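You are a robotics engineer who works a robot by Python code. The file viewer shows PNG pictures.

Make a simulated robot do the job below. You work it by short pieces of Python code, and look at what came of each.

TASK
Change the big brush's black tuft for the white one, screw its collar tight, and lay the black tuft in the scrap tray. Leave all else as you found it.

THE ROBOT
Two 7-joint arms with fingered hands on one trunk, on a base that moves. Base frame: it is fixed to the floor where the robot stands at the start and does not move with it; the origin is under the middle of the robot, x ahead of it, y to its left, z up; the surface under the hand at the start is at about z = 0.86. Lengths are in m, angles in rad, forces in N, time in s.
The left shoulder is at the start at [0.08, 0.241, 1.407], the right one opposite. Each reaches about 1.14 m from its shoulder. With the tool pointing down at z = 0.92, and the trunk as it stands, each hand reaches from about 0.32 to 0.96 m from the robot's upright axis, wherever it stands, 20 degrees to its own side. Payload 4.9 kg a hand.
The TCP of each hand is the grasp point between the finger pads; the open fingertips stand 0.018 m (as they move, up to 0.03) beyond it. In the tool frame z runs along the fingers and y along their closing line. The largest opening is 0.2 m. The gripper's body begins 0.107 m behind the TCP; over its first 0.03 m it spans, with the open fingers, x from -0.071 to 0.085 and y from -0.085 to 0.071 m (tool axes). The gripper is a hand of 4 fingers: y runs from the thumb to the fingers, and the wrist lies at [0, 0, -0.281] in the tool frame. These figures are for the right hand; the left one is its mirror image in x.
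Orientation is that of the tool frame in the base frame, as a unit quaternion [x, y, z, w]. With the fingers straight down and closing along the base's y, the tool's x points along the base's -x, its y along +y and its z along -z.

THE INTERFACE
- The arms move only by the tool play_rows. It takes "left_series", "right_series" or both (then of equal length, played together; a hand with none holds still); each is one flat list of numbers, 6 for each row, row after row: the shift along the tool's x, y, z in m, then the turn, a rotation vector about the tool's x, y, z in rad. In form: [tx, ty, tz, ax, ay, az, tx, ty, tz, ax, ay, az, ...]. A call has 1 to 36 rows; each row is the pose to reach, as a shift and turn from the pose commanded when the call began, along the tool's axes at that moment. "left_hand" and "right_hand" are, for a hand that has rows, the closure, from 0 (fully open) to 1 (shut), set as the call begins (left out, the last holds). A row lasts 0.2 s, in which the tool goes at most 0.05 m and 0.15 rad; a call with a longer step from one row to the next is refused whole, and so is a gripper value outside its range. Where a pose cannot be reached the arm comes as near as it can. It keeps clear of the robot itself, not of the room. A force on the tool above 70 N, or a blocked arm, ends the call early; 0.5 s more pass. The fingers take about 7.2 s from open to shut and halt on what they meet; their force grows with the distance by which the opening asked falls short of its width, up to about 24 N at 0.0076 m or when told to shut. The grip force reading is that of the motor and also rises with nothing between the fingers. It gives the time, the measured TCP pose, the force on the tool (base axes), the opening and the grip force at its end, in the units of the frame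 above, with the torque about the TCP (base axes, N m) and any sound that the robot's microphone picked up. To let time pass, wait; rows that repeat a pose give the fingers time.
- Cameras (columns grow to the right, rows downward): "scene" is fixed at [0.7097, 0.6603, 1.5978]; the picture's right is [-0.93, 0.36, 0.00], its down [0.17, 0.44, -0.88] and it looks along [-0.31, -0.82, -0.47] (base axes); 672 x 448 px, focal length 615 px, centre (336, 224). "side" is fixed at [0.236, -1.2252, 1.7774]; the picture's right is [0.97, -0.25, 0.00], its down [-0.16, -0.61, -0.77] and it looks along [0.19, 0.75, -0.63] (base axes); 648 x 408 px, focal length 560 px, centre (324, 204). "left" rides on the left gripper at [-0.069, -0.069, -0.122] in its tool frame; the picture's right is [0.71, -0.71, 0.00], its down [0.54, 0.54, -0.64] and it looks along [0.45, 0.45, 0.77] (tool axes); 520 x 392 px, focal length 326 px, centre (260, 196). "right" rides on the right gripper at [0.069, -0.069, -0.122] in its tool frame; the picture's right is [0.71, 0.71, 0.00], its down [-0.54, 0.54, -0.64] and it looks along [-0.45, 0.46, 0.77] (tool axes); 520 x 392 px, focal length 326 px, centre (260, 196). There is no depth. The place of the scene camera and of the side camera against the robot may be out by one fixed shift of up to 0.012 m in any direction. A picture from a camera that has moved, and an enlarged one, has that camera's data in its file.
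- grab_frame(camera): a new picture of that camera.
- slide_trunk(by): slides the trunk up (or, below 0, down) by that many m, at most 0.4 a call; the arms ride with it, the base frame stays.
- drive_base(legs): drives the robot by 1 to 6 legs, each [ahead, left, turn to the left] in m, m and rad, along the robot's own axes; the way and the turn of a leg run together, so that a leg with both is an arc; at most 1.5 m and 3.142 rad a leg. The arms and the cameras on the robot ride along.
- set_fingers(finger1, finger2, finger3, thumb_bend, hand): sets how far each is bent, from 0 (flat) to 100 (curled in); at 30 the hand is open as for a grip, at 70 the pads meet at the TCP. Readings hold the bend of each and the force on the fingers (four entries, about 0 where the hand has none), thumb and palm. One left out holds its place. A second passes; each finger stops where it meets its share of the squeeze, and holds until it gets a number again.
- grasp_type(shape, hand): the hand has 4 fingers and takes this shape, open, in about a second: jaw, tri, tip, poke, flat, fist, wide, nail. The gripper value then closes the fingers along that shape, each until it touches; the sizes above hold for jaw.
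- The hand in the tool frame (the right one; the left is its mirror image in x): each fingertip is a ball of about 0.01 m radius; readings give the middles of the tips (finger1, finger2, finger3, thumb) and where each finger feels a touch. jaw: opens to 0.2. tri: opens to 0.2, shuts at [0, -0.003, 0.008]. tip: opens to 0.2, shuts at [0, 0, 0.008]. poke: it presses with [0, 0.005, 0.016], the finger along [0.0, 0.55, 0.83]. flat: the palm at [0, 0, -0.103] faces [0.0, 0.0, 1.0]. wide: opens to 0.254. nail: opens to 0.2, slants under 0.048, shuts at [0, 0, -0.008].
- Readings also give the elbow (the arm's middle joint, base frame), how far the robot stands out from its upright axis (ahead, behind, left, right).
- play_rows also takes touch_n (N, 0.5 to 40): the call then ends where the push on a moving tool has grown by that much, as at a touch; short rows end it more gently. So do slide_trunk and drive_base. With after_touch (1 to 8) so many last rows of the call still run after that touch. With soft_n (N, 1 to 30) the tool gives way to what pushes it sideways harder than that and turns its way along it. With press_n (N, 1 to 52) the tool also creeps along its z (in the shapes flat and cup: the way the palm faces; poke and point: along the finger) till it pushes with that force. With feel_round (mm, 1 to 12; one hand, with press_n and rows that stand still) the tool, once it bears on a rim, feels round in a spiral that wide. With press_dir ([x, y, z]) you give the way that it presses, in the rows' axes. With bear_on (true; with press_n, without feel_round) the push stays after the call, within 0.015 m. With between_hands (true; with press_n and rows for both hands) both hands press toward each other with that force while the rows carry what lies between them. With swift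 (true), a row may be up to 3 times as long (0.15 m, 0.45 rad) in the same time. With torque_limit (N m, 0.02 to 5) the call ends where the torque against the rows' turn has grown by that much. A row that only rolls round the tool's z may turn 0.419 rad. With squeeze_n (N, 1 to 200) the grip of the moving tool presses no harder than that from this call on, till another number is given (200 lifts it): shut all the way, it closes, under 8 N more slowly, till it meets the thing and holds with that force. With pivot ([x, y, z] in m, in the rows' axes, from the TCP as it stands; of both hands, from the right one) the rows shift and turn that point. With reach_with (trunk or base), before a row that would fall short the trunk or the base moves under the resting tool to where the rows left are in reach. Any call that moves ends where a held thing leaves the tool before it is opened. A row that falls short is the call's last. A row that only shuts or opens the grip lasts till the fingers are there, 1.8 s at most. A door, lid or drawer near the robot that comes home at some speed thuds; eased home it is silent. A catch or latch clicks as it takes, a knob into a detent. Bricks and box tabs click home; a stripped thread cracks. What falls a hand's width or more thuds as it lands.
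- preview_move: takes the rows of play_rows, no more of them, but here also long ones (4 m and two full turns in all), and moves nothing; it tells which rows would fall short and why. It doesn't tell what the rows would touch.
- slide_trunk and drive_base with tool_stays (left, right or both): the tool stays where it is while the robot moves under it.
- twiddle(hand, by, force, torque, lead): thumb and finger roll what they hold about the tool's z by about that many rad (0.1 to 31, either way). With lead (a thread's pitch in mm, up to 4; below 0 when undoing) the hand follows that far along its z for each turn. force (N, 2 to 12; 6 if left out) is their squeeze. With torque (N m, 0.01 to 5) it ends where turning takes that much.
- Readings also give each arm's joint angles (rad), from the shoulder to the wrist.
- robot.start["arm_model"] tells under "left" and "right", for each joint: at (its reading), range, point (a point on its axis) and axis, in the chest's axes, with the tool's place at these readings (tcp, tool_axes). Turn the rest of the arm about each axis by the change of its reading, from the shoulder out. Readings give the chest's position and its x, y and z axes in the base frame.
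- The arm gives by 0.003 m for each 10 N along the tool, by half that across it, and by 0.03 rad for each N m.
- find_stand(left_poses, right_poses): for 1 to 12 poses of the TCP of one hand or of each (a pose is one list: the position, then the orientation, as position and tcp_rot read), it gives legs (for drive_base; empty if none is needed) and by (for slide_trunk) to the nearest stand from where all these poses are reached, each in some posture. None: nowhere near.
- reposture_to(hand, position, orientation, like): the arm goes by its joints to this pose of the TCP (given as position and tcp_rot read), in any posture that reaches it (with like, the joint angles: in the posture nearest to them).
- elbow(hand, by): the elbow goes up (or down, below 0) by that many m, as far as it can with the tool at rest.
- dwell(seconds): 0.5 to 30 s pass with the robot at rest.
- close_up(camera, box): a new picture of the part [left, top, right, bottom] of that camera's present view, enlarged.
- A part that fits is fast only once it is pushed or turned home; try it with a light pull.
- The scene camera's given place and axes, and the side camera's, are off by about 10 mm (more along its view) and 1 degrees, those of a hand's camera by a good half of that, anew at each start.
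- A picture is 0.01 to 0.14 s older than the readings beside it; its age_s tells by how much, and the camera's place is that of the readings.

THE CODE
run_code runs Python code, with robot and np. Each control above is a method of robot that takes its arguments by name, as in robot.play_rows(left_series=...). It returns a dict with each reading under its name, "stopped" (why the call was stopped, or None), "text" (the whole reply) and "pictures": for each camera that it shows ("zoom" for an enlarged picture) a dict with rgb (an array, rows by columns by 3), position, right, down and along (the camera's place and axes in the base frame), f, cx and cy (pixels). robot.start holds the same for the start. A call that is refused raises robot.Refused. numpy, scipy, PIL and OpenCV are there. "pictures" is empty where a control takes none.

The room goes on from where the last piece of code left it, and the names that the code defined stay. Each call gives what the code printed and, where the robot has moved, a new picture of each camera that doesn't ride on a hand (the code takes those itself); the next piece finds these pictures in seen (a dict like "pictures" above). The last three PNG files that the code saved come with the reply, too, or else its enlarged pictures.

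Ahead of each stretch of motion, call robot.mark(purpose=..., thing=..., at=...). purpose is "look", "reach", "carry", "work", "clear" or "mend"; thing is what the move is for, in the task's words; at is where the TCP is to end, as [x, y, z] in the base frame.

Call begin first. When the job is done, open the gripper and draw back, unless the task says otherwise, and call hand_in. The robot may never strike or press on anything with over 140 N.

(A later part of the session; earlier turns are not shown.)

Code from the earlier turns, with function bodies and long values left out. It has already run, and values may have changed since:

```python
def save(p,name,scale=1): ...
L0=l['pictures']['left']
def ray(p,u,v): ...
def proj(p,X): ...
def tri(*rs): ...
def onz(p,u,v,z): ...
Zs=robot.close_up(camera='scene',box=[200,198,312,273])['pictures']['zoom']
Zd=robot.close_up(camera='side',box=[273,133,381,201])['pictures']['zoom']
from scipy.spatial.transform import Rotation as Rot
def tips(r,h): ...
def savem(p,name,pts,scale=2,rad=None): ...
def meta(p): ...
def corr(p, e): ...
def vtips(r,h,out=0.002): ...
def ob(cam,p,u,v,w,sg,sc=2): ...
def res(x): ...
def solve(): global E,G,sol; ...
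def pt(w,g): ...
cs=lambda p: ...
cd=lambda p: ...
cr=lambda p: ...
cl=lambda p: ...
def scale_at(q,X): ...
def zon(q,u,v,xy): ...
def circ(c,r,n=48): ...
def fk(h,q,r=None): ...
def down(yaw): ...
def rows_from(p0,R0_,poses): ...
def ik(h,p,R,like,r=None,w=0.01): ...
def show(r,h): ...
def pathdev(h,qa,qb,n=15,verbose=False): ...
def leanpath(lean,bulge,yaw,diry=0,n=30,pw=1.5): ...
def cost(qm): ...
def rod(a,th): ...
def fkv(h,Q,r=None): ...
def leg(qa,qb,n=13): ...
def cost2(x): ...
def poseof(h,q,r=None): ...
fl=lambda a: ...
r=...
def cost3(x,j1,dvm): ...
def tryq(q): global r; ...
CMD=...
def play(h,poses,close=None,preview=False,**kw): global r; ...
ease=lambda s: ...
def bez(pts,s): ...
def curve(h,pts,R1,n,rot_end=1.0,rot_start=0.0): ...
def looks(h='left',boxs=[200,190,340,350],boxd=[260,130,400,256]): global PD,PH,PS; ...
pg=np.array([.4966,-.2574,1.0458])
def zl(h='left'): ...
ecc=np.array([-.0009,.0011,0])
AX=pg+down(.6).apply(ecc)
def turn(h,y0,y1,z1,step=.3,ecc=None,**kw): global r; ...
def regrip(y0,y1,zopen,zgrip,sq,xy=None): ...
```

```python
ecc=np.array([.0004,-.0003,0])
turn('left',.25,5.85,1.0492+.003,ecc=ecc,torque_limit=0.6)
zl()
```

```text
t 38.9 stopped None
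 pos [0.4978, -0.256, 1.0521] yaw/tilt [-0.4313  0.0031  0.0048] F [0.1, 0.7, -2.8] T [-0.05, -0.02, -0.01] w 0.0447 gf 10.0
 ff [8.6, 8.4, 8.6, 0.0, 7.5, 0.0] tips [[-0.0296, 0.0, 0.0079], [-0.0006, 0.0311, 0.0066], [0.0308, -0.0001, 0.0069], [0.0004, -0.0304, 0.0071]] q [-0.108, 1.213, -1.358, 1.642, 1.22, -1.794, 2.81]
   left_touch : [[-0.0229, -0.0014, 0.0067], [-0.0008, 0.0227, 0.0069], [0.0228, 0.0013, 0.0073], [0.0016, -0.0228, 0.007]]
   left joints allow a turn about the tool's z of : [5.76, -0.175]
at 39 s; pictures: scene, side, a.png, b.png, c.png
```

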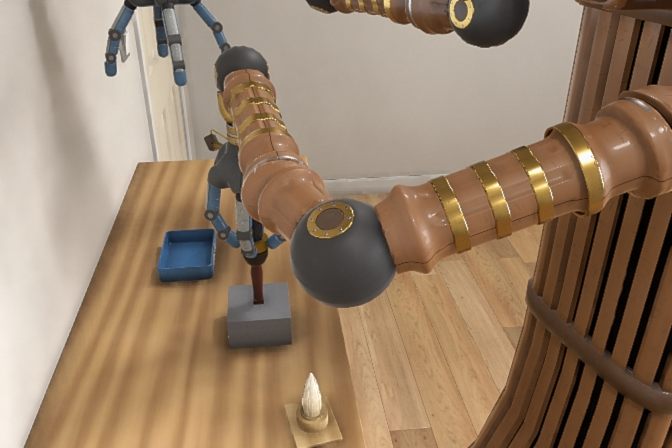

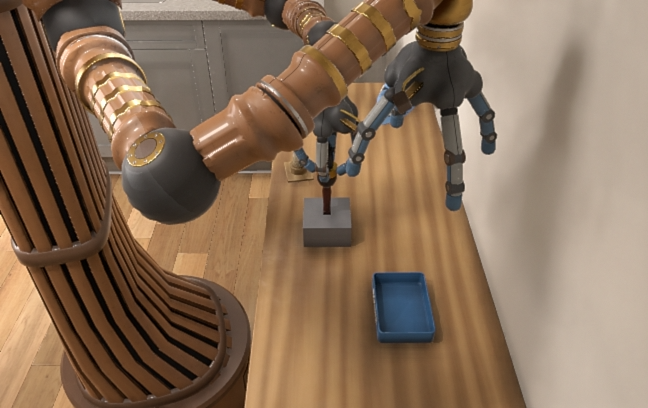

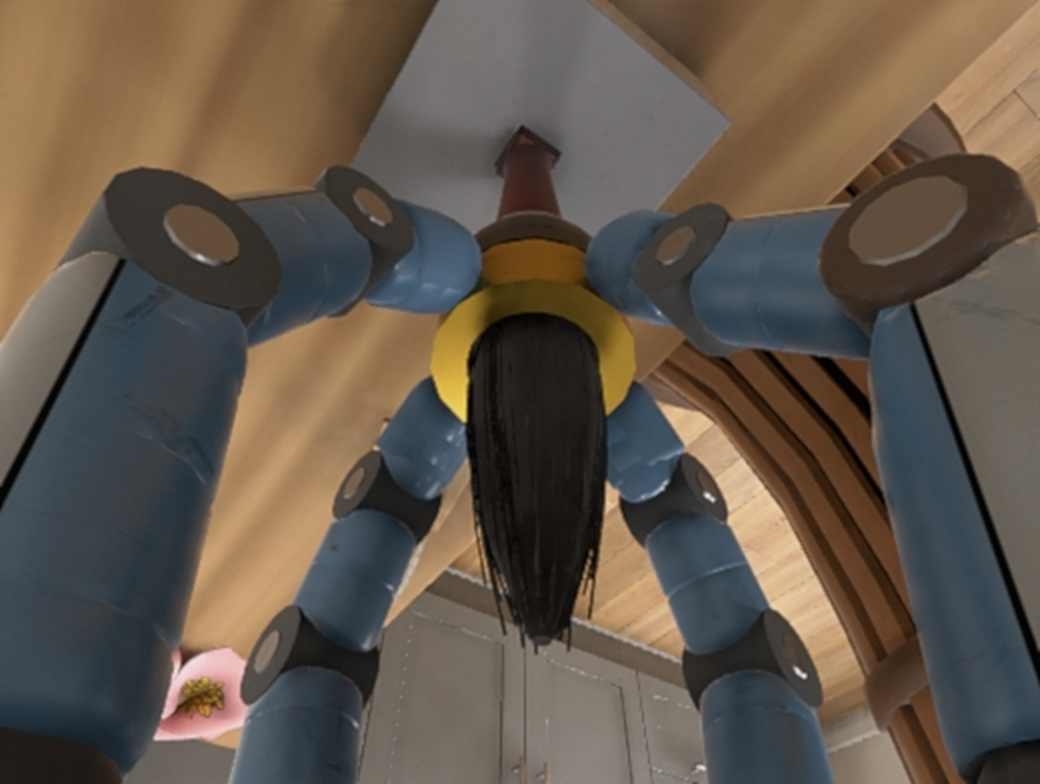

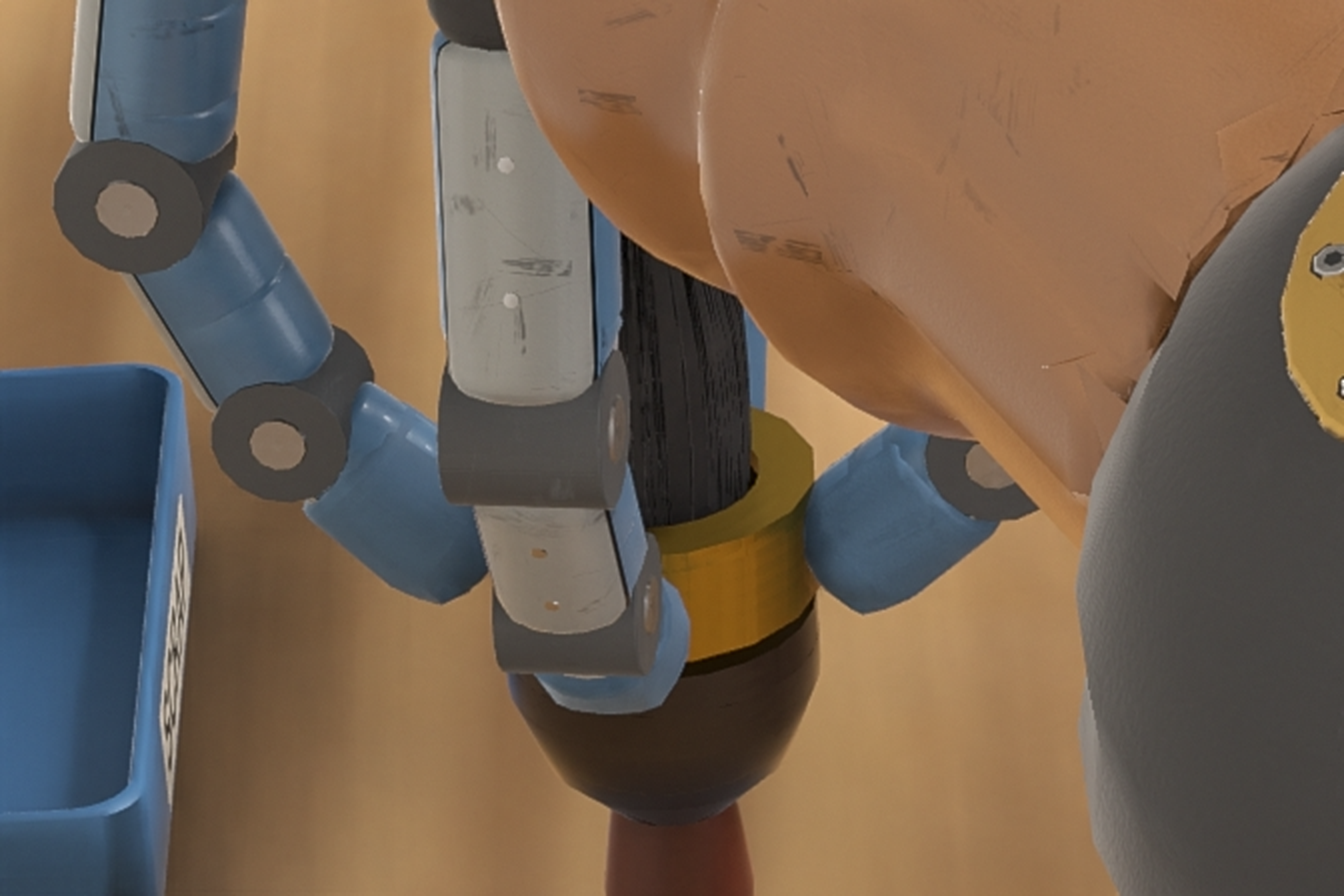

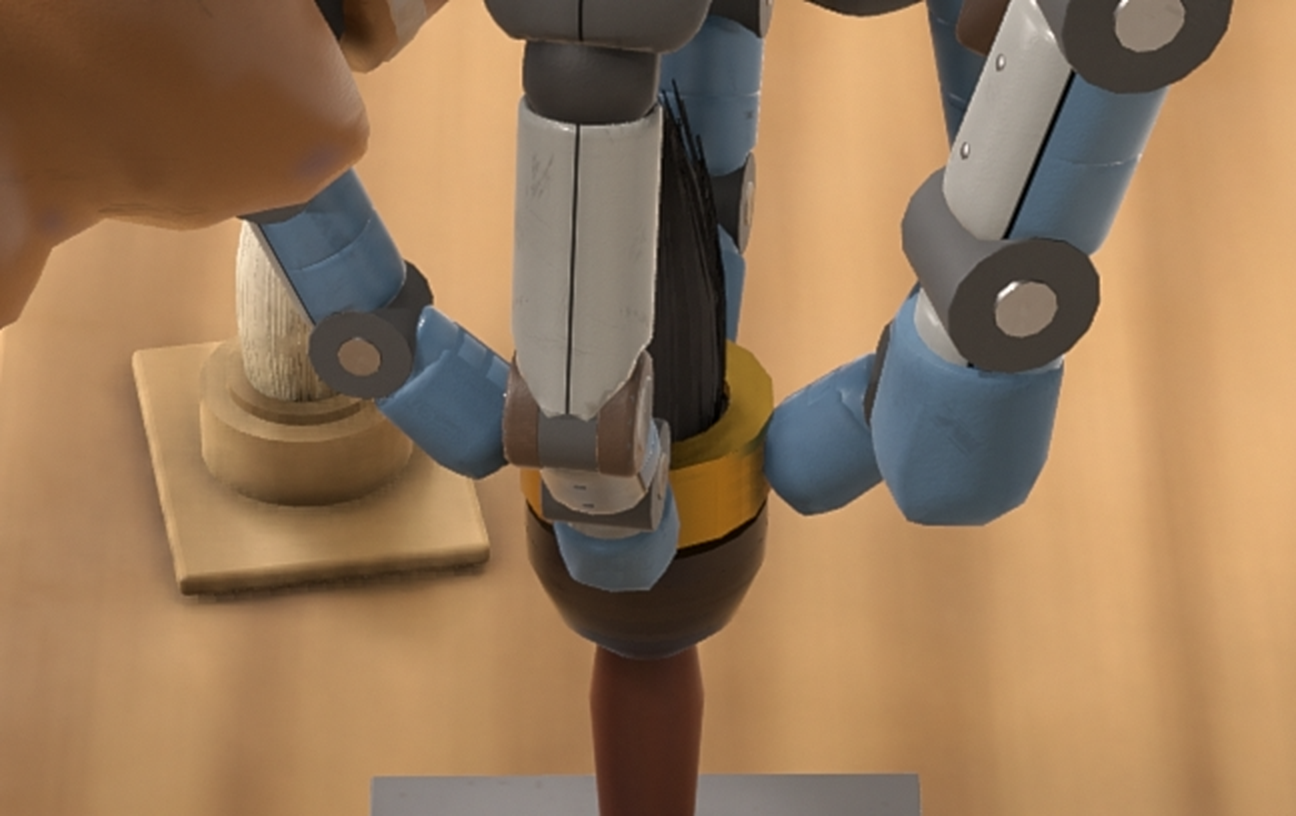

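```python
import cv2
def shift(ref,cur,box):
    g=lambda p:cv2.resize(cv2.cvtColor(np.asarray(p['rgb']).astype('uint8'),cv2.COLOR_RGB2GRAY),None,fx=4,fy=4,interpolation=cv2.INTER_CUBIC)
    a,b=g(ref),g(cur);l,t,rr,bb=[2*v for v in box];m=70
    s_=cv2.matchTemplate(b[t-m:bb+30,l-m:rr+m],a[t:bb,l:rr],cv2.TM_CCOEFF_NORMED);_,mx,_,loc=cv2.minMaxLoc(s_)
    return (np.array(loc)-m)/4,mx
CUP=np.array([.497,-.257,1.0])
def cupshift():
    (ds,m1),(dd,m2)=shift(Zs,PS,[545,765,790,870]),shift(Zd,PD,[555,615,745,730])
    X=tri(ray(cs(Zs),*(proj(cs(Zs),CUP)+ds)),ray(cd(Zd),*(proj(cd(Zd),CUP)+dd)))[0]
    print('cup moved mm',(X-CUP)*1000,round(m1,2),round(m2,2));return X-CUP
cupshift()
robot.mark(purpose='work',thing='collar',at=[float(AX[0]),float(AX[1]),1.054])
regrip(5.85,0.25,1.0506,1.0508,10)
turn('left',.25,5.85,1.0508+.003,ecc=np.zeros(3),torque_limit=0.6)
zl();cupshift()
```

```text
cup moved mm [-0.2958 -0.477   1.7565] 1.0 1.0
t 39.6 stopped None
 pos [0.4966, -0.2562, 1.05] yaw/tilt [-0.4376  0.0035  0.0028] F [0.9, 0.4, 0.2] T [0.01, 0.04, -0.01] w 0.0474 gf 0.1
 ff [0.2, 0.3, 0.1, 0.1, 0.0, 0.1] tips [[-0.0319, 0.0005, 0.0073], [-0.0014, 0.0322, 0.0073], [0.0329, 0.0001, 0.0076], [-0.001, -0.0336, 0.0082]] q [-0.11, 1.213, -1.36, 1.642, 1.216, -1.792, 2.806]
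   left_touch : [None, [-0.0026, 0.0221, 0.0079], None, None]
   left joints allow a turn about the tool's z of : [5.76, -0.175]
t 40.5 stopped None
 pos [0.4967, -0.2563, 1.0502] yaw/tilt [-0.4376  0.0035  0.0028] F [-0.3, -0.8, -0.2] T [0.0, 0.0, -0.04] w 0.0614 gf 0.0
 ff [0.0, 0.0, 0.1, 0.0, 0.1, 0.0] tips [[-0.0389, 0.0004, 0.0079], [0.0001, 0.0395, 0.008], [0.0387, -0.0001, 0.0084], [-0.0009, -0.0396, 0.0077]] q [-0.11, 1.213, -1.36, 1.642, 1.218, -1.792, 2.806]
   left_mean force : [0.12, 0.12, 0.11]
   right_mean force : [-0.21, 0.13, 0.13]
   left joints allow a turn about the tool's z of : [5.76, -0.175]
t 44.3 stopped None
 pos [0.4965, -0.2559, 1.0518] yaw/tilt [ 0.2467  0.002  -0.0002] F [0.0, 0.6, 0.2] T [0.0, 0.02, 0.0] w 0.0619 gf 0.1
 ff [0.0, 0.1, 0.0, 0.0, 0.1, 0.0] tips [[-0.0389, 0.0004, 0.0079], [0.0002, 0.0397, 0.008], [0.0387, -0.0001, 0.0084], [-0.0009, -0.0396, 0.0077]] q [-0.087, 1.484, -1.641, 1.646, 1.477, -1.506, -2.728]
   left joints allow a turn about the tool's z of : [0.175, -5.934]
t 46.0 stopped None
 pos [0.4965, -0.2566, 1.0502] yaw/tilt [0.2487 0.0042 0.0015] F [0.1, -0.2, -0.2] T [-0.04, -0.02, -0.05] w 0.0416 gf 10.1
 ff [9.6, 8.6, 8.7, 0.1, 7.8, 0.0] tips [[-0.0291, -0.0018, 0.0085], [0.0003, 0.0297, 0.0079], [0.0314, -0.0003, 0.008], [-0.0002, -0.0298, 0.0084]] q [-0.089, 1.484, -1.641, 1.644, 1.475, -1.506, -2.724]
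   left_mean force : [0.27, -0.04, 0.3]
   left_touch : [[-0.0218, -0.0003, 0.0079], [0.0004, 0.0228, 0.0087], [0.0233, -0.0014, 0.0073], [-0.0005, -0.0229, 0.0081]]
   right_mean force : [0.1, 0.11, -0.06]
   left joints allow a turn about the tool's z of : [0.175, -5.934]
t 50.7 stopped None
 pos [0.4967, -0.2565, 1.0544] yaw/tilt [-0.4313  0.0009 -0.0039] F [0.5, -0.2, -0.9] T [0.05, 0.0, -0.02] w 0.0405 gf 9.8
 ff [9.7, 9.2, 8.6, 0.1, 8.6, 0.1] tips [[-0.0293, 0.0006, 0.0077], [0.0003, 0.0297, 0.0079], [0.0314, -0.0003, 0.008], [0.0001, -0.0282, 0.0081]] q [-0.103, 1.223, -1.368, 1.653, 1.225, -1.784, 2.82]
   left_touch : [[-0.0212, 0.0003, 0.0079], [0.001, 0.0234, 0.0076], [0.0239, 0.0005, 0.0077], [-0.001, -0.0215, 0.0083]]
   left joints allow a turn about the tool's z of : [5.76, -0.175]
cup moved mm [-1.1234  0.1343  1.2326] 0.99 0.99
at 51 s; pictures: scene, side, a.png, b.png, c.png
```

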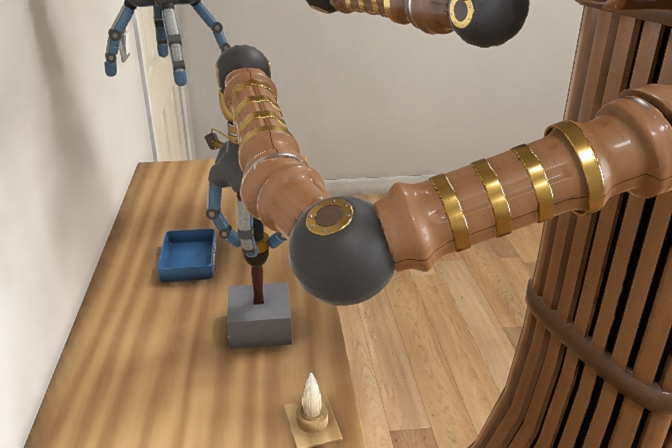

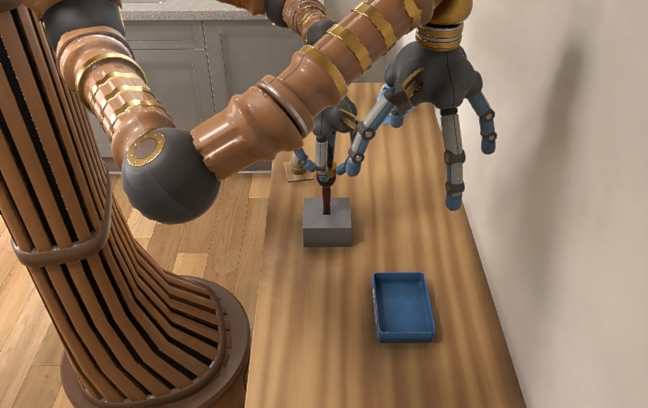

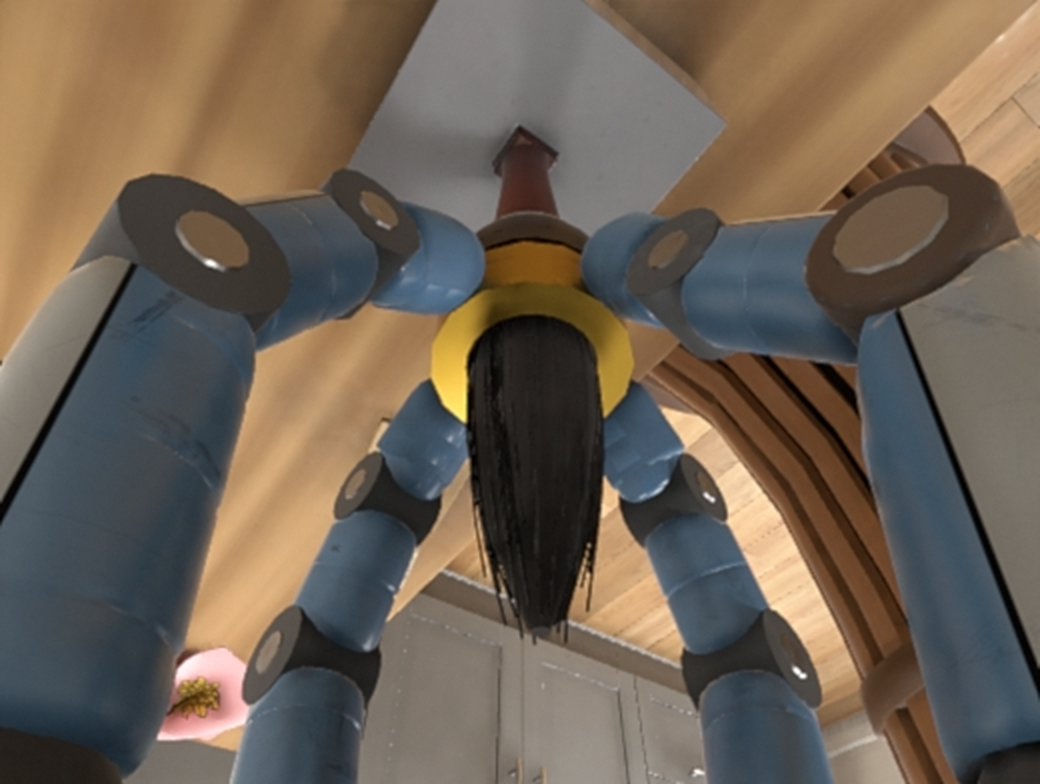

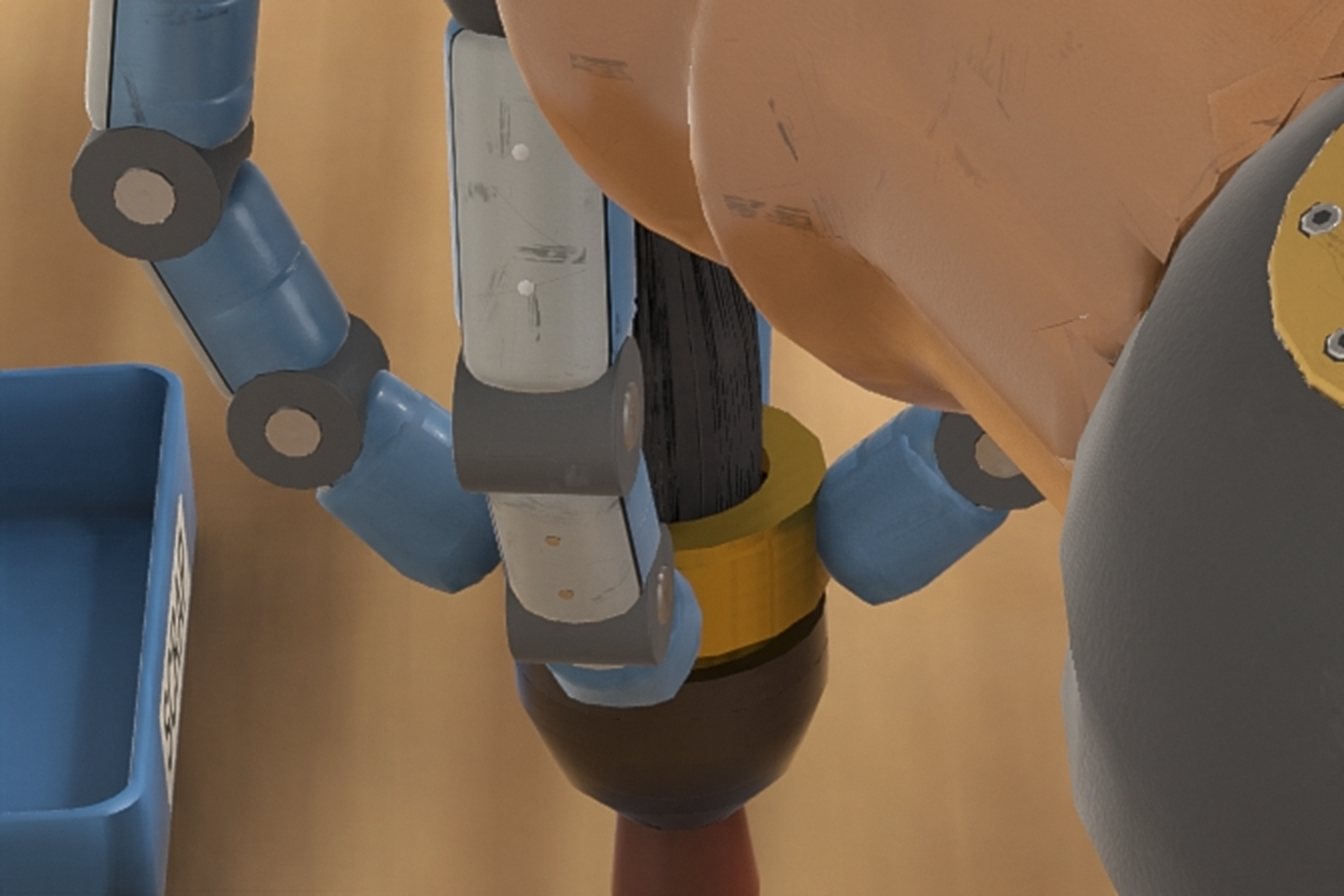

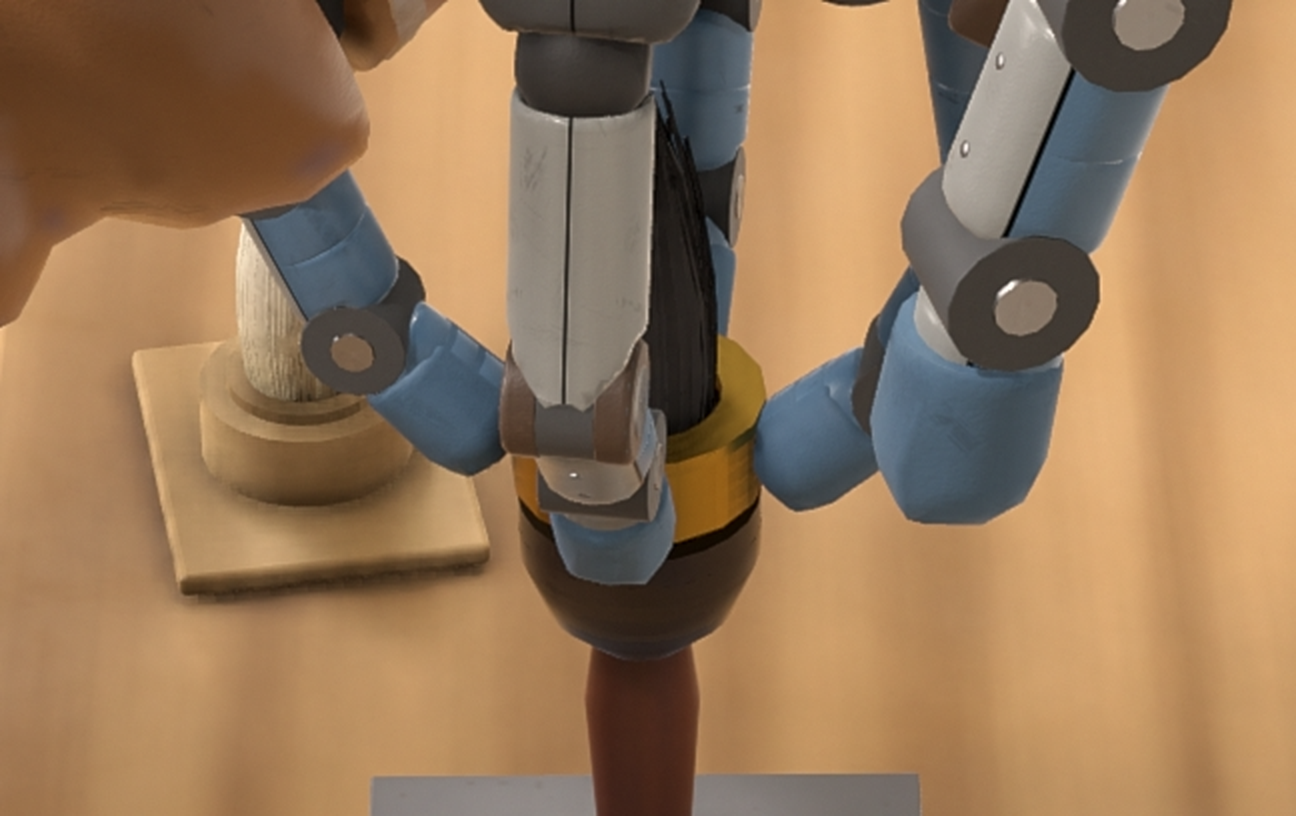

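```python
def regrip(y0,y1,zopen,zgrip,sq):
    p=CMD['left'][0].copy();p[2]=zopen
    play('left',[(p,down(y0))]*2,close=1-0.058/0.2)
    assert r['left_grip_width']>0.054
    turn('left',y0,y1,zgrip,step=.4,ecc=np.zeros(3))
    assert r['stopped'] is None
    play('left',[CMD['left']],close=1,squeeze_n=sq)
robot.mark(purpose='work',thing='collar',at=[float(AX[0]),float(AX[1]),1.056])
AX=np.array([.4972,-.256,0])
regrip(5.85,0.25,1.0526,1.0526,10)
turn('left',.25,5.85,1.0526+.0035,ecc=np.zeros(3),torque_limit=0.6)
zl();cupshift()
```

```text
t 51.8 stopped None
 pos [0.4966, -0.2548, 1.0544] yaw/tilt [-0.4313  0.0024 -0.0015] F [1.0, 0.4, 0.5] T [0.01, -0.01, -0.01] w 0.0552 gf 0.1
 ff [0.0, 0.0, 0.0, 0.0, 0.0, 0.1] tips [[-0.0379, -0.0006, 0.0097], [0.0002, 0.0375, 0.008], [0.0384, -0.0008, 0.007], [-0.0004, -0.0382, 0.0079]] q [-0.103, 1.222, -1.368, 1.649, 1.227, -1.784, 2.82]
   left joints allow a turn about the tool's z of : [5.76, -0.175]
t 56.0 stopped None
 pos [0.4973, -0.2575, 1.0521] yaw/tilt [0.2487 0.0025 0.0037] F [0.6, -0.7, -0.3] T [0.04, 0.01, 0.04] w 0.0577 gf 0.0
 ff [0.0, 0.1, 0.0, 0.0, 0.1, 0.0] tips [[-0.039, 0.0002, 0.0079], [0.0002, 0.0389, 0.0079], [0.0394, -0.0004, 0.0076], [0.0004, -0.0389, 0.0077]] q [-0.091, 1.492, -1.648, 1.642, 1.484, -1.501, -2.724]
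   left joints allow a turn about the tool's z of : [0.175, -5.934]
t 57.2 stopped None
 pos [0.497, -0.2573, 1.0519] yaw/tilt [0.2507 0.0003 0.002 ] F [-0.2, -0.2, -0.8] T [-0.04, -0.01, 0.0] w 0.0408 gf 9.9
 ff [7.3, 9.9, 8.2, 0.0, 10.0, 0.0] tips [[-0.0313, 0.0009, 0.0073], [-0.0003, 0.0296, 0.0089], [0.0301, -0.0004, 0.0078], [-0.0002, -0.03, 0.0076]] q [-0.089, 1.492, -1.648, 1.644, 1.484, -1.501, -2.723]
   left_mean force : [-0.26, 0.03, 0.18]
   left_touch : [[-0.0233, 0.0014, 0.0077], [0.0009, 0.0226, 0.0088], [0.0235, -0.0013, 0.0074], [-0.0002, -0.0233, 0.008]]
   right_mean force : [-0.03, -0.01, 0.18]
   left joints allow a turn about the tool's z of : [0.175, -5.934]
t 61.9 stopped None
 pos [0.4975, -0.2556, 1.0571] yaw/tilt [-0.4293  0.0004 -0.002 ] F [-0.6, 0.5, -0.9] T [0.0, -0.03, -0.02] w 0.0409 gf 9.3
 ff [8.4, 10.4, 9.8, 0.0, 10.5, 0.0] tips [[-0.031, -0.0002, 0.0071], [0.0011, 0.0306, 0.0096], [0.0301, -0.0004, 0.0078], [-0.0002, -0.03, 0.0076]] q [-0.101, 1.236, -1.375, 1.649, 1.239, -1.777, 2.824]
   left_touch : [[-0.0244, 0.0017, 0.0077], [0.0016, 0.023, 0.0083], [0.0226, -0.0019, 0.0079], [-0.0013, -0.0229, 0.0078]]
   left joints allow a turn about the tool's z of : [5.76, -0.175]
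cup moved mm [ 0.0028 -0.0821 -0.0152] 1.0 1.0
at 62 s; pictures: scene, side, a.png, b.png, c.png
```

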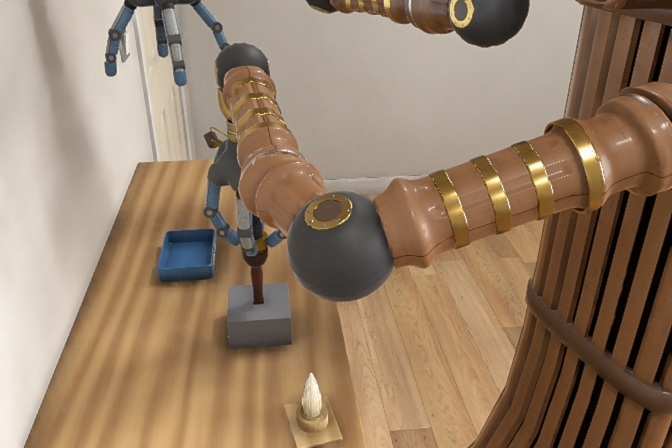

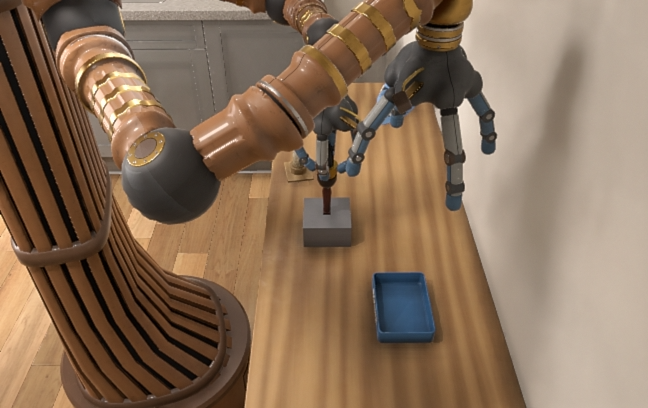

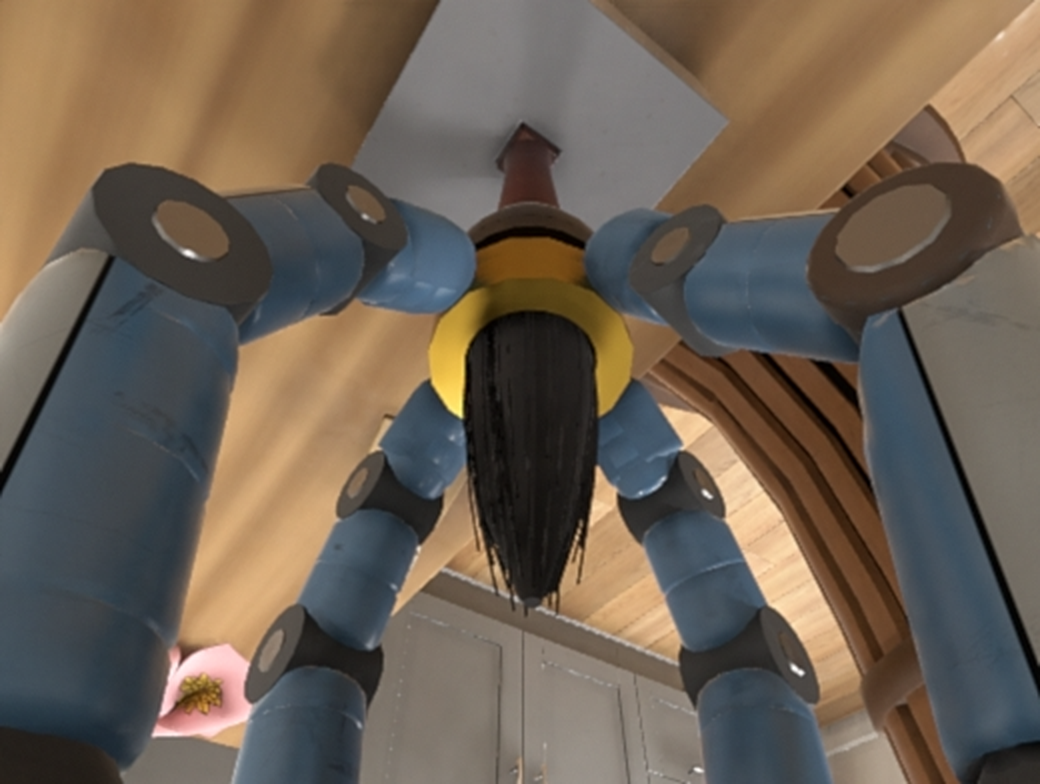

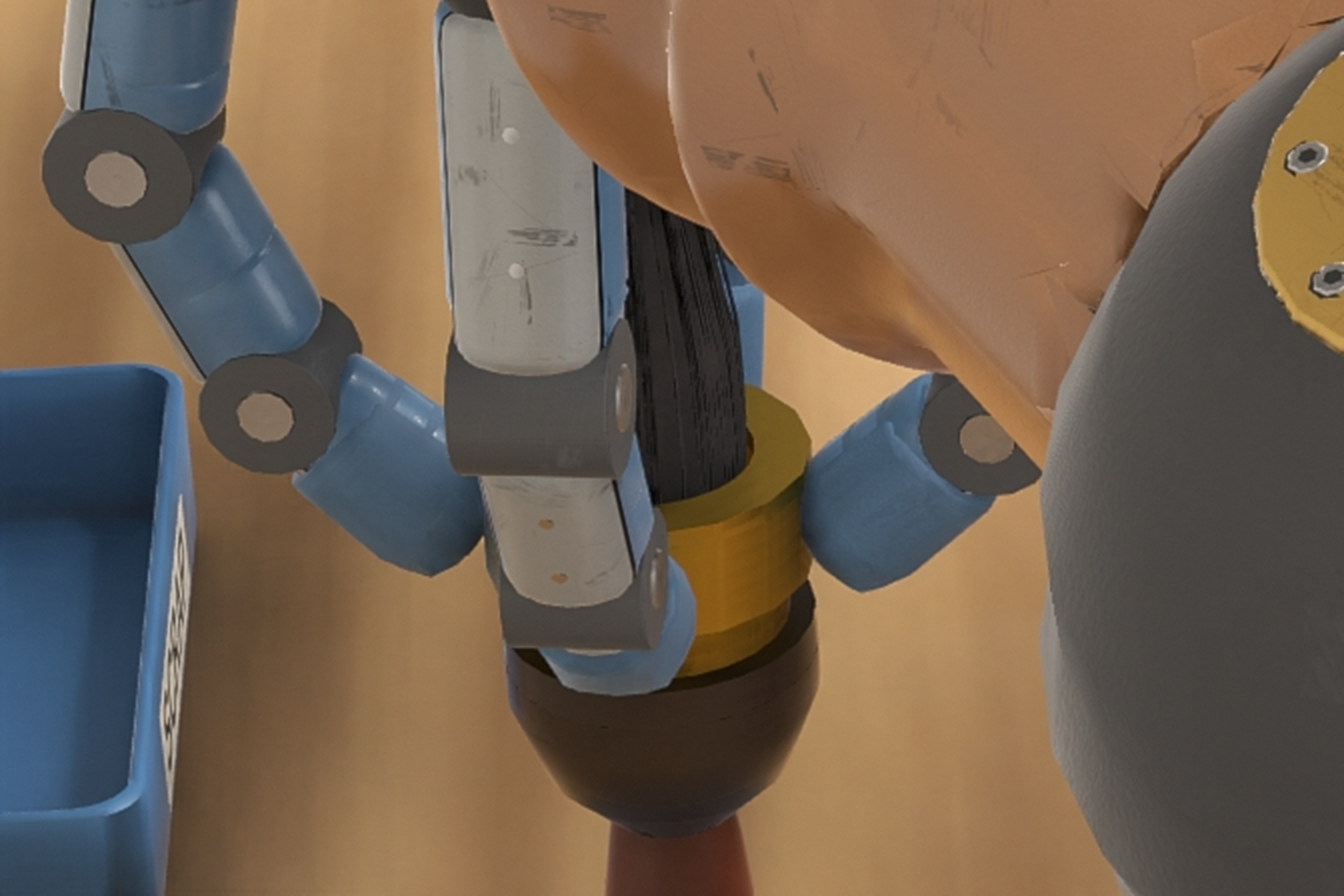

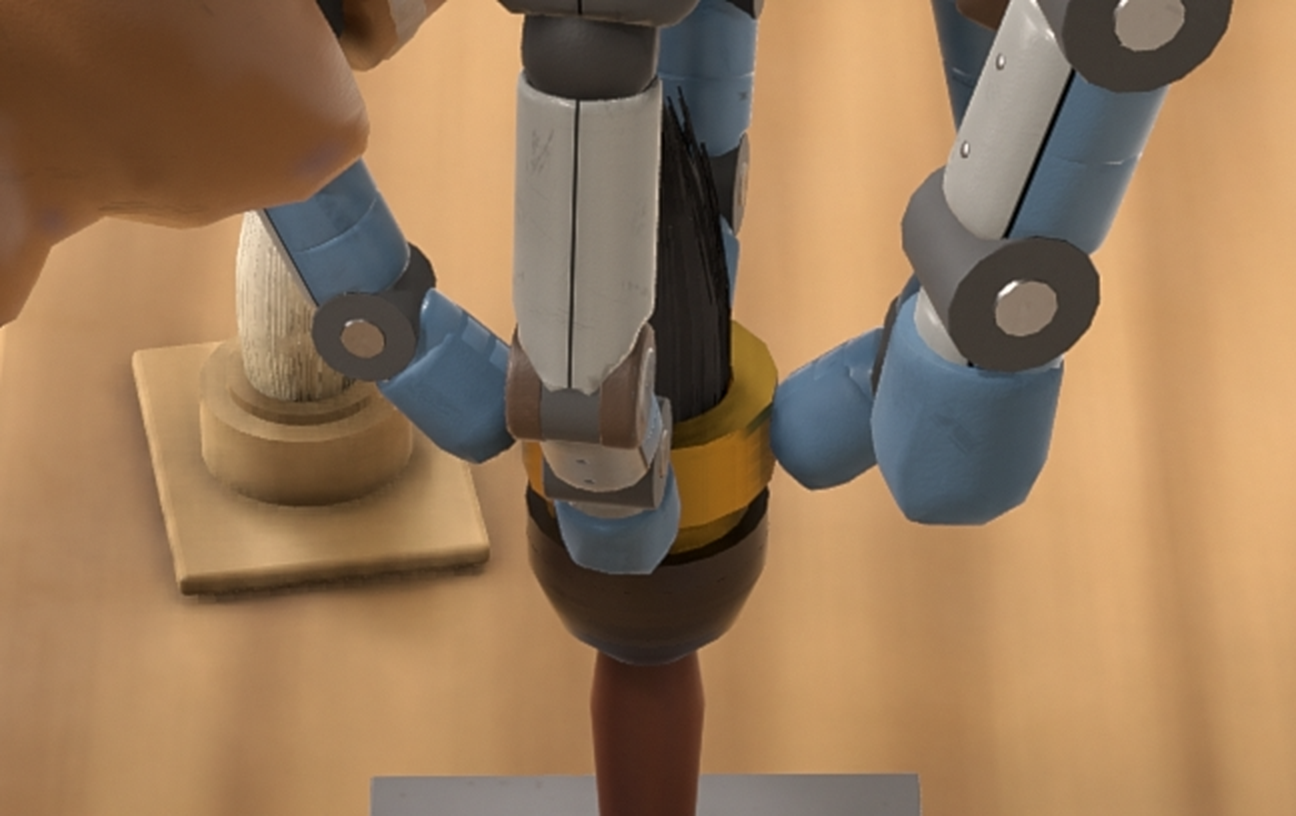

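```python
FREE=dict(r);PHfree,PSfree,PDfree=PH,PS,PD
px=np.array([.4969,-.2562])
robot.mark(purpose='carry',thing='collar',at=[float(px[0]),float(px[1]),1.15])
play('left',curve('left',[(*px,1.066),(*px,1.085)],down(5.85),7),touch_n=5)
zl();cupshift()
```

```text
t 64.0 stopped None
 pos [0.4964, -0.2557, 1.085] yaw/tilt [-0.4313  0.     -0.    ] F [0.7, -1.3, -0.8] T [-0.01, 0.0, -0.01] w 0.0409 gf 9.7
 ff [8.5, 10.2, 9.2, 0.1, 10.6, 0.1] tips [[-0.031, -0.0002, 0.0071], [0.0, 0.0302, 0.0096], [0.0301, -0.0004, 0.0078], [-0.0002, -0.03, 0.0076]] q [-0.108, 1.272, -1.349, 1.658, 1.279, -1.805, 2.838]
   left_touch : [[-0.0233, 0.0013, 0.0073], [0.0013, 0.0232, 0.0093], [0.0232, -0.0024, 0.0083], [-0.0007, -0.0237, 0.0075]]
   left joints allow a turn about the tool's z of : [5.76, -0.175]
cup moved mm [ 0.0028 -0.0821 -0.0152] 1.0 1.0
at 64 s; pictures: scene, side, a.png, b.png, c.png
```

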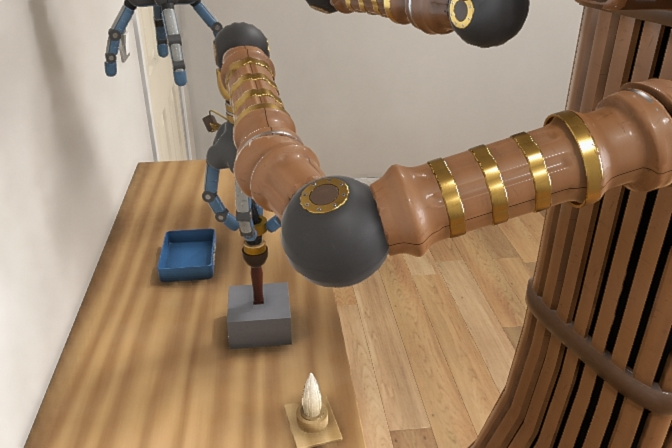

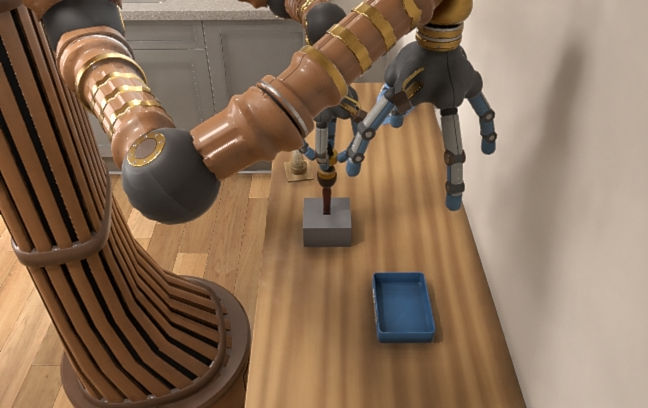

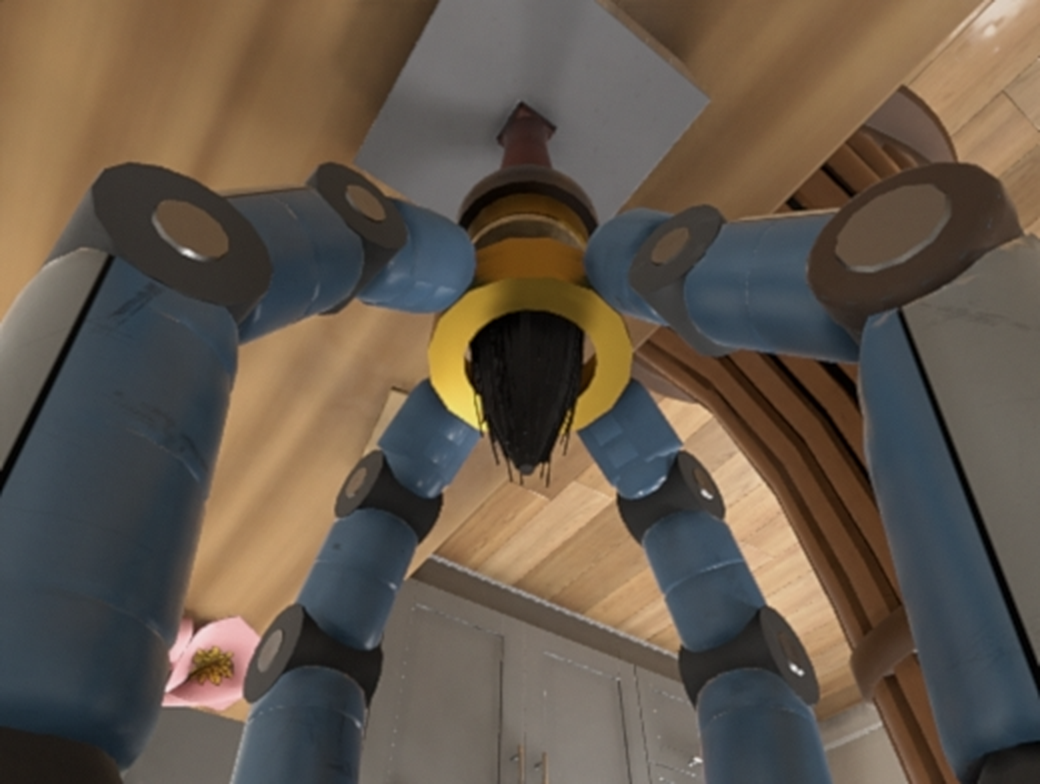

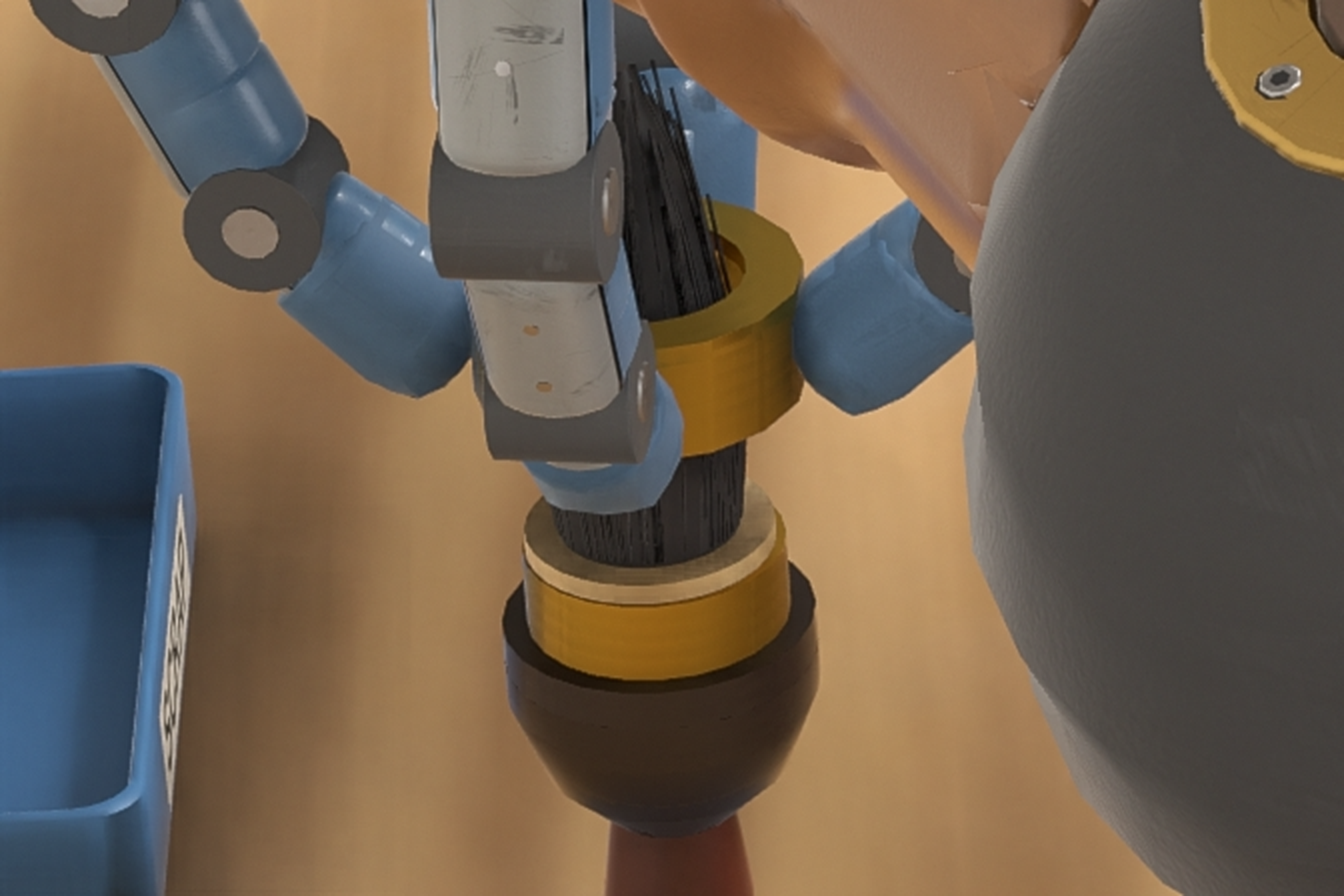

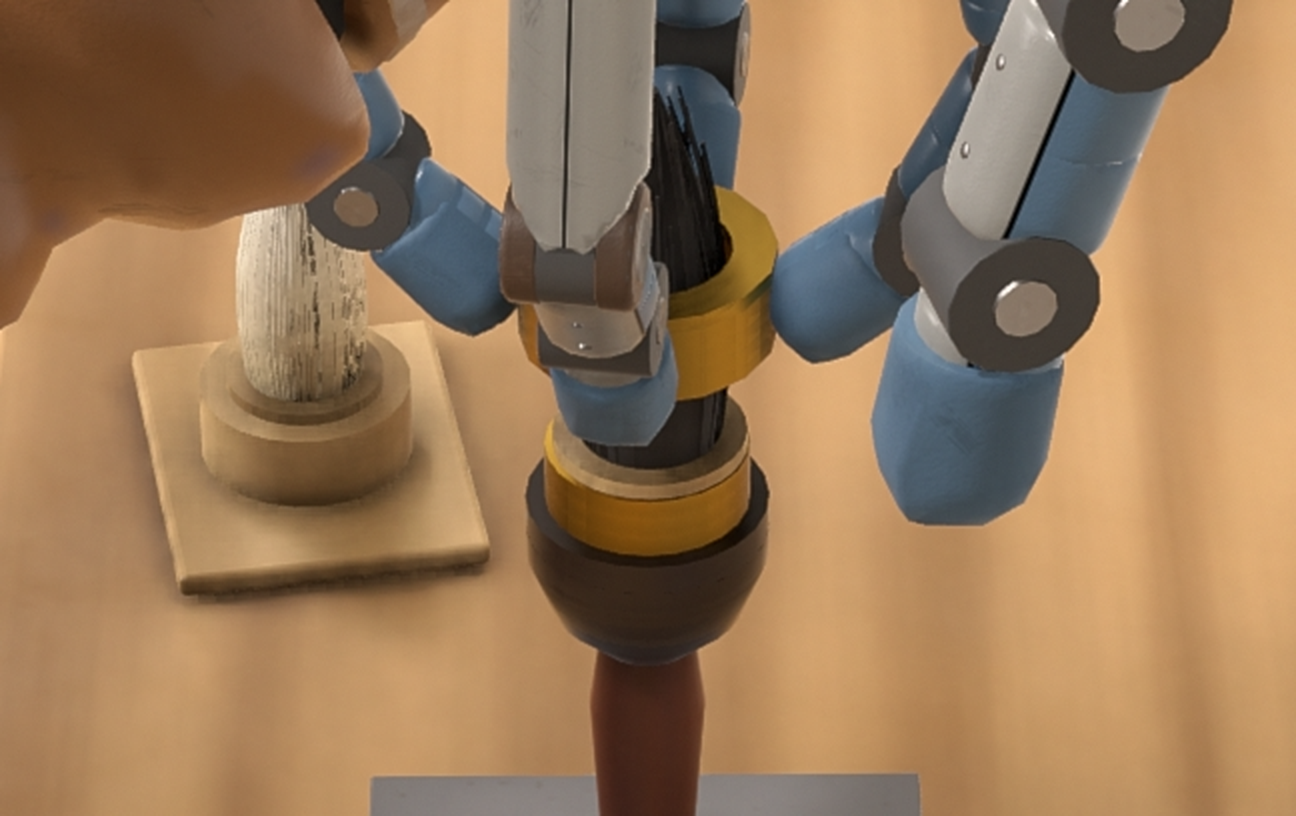

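```python
PH85=PH;R85=dict(r)
print('cabinet foot',onz(L0,165,167,0),onz(L0,277,290,0),'table corner',onz(L0,122,55,.86))
def play2(pl_,pr_,lc=None,rc=None,preview=False,**kw):
    global r
    n=max(len(pl_),len(pr_));pl_=pl_+[pl_[-1]]*(n-len(pl_));pr_=pr_+[pr_[-1]]*(n-len(pr_))
    a={'left_series':rows_from(*CMD['left'],pl_),'right_series':rows_from(*CMD['right'],pr_)}
    print('n',n,'min hand gap',min(np.linalg.norm((x[0]-y[0])[:2]) for x,y in zip(pl_,pr_)),'max step',[max(np.linalg.norm(np.diff([p for p,_ in q],axis=0),axis=1)) for q in(pl_,pr_)])
    if preview: v=robot.preview_move(**a);print(v['text'].split('\n')[0]);return 'every row' in v['text']
    if lc is not None:a['left_hand']=float(lc)
    if rc is not None:a['right_hand']=float(rc)
    r=robot.play_rows(**a,**kw)
    for h,q in(('left',pl_),('right',pr_)):
        CMD[h]=(np.array(q[-1][0],float),q[-1][1]) if r['stopped'] is None else (np.array(r[h+'_position']),Rot.from_quat(r[h+'_tcp_rot']))
        show(r,h)
PARK=np.array([.43,.30,1.16])
PLp=curve('left',[(*px,1.17),(*px,1.19),(*px,1.19),(*px,1.18),(.47,.0,1.17),(.44,.2,1.16),PARK],down(5.85),30)
print([np.round(p,3) for p,_ in PLp[:10]])
CMD['right']=(np.array(r['right_position']),Rot.from_quat(r['right_tcp_rot']))
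TX=np.array([.4975,-.2562])
PRp=[CMD['right']]*12+curve('right',[(*TX,1.24),(*TX,1.19),(*TX,1.095)],down(.55),22,rot_end=.8)
if play2(PLp,PRp,preview=True):
    robot.mark(purpose='reach',thing='black tuft',at=[.4975,-.2562,1.069])
    play2(PLp,PRp,rc=1-.052/.2)
    looks('right',[200,198,312,273],[273,133,381,201]);cupshift()
    savem(cr(PH),'a.png',tips(r,'right'),rad=.01);savem(cs(PS),'b.png',tips(r,'right'),rad=.01);savem(cd(PD),'c.png',tips(r,'right'),rad=.01)
```

```text
cabinet foot [0.1809 1.2702 0.    ] [-0.9911  1.6006  0.    ] table corner [0.5442 0.5091 0.86  ]
[array([ 0.497, -0.256,  1.087]), array([ 0.497, -0.256,  1.092]), array([ 0.497, -0.256,  1.101]), array([ 0.497, -0.256,  1.111]), array([ 0.497, -0.256,  1.122]), array([ 0.497, -0.256,  1.134]), array([ 0.497, -0.256,  1.145]), array([ 0.497, -0.256,  1.155]), array([ 0.497, -0.254,  1.163]), array([ 0.496, -0.252,  1.17 ])]
n 34 min hand gap 0.3264353075285936 max step [np.float64(0.0511552652973894), np.float64(0.036256500848110385)]
every row is in reach
n 34 min hand gap 0.3264353075285936 max step [np.float64(0.0511552652973894), np.float64(0.036256500848110385)]
Traceback (most recent call last):
  File "code30", line 24, in <module>
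    play2(PLp,PRp,rc=1-.052/.2)
    ~~~~~^^^^^^^^^^^^^^^^^^^^^^
  File "code30", line 12, in play2
    r=robot.play_rows(**a,**kw)
Refused: row 20 steps farther than a row can; nothing moved
at 64 s; pictures: scene, side
```

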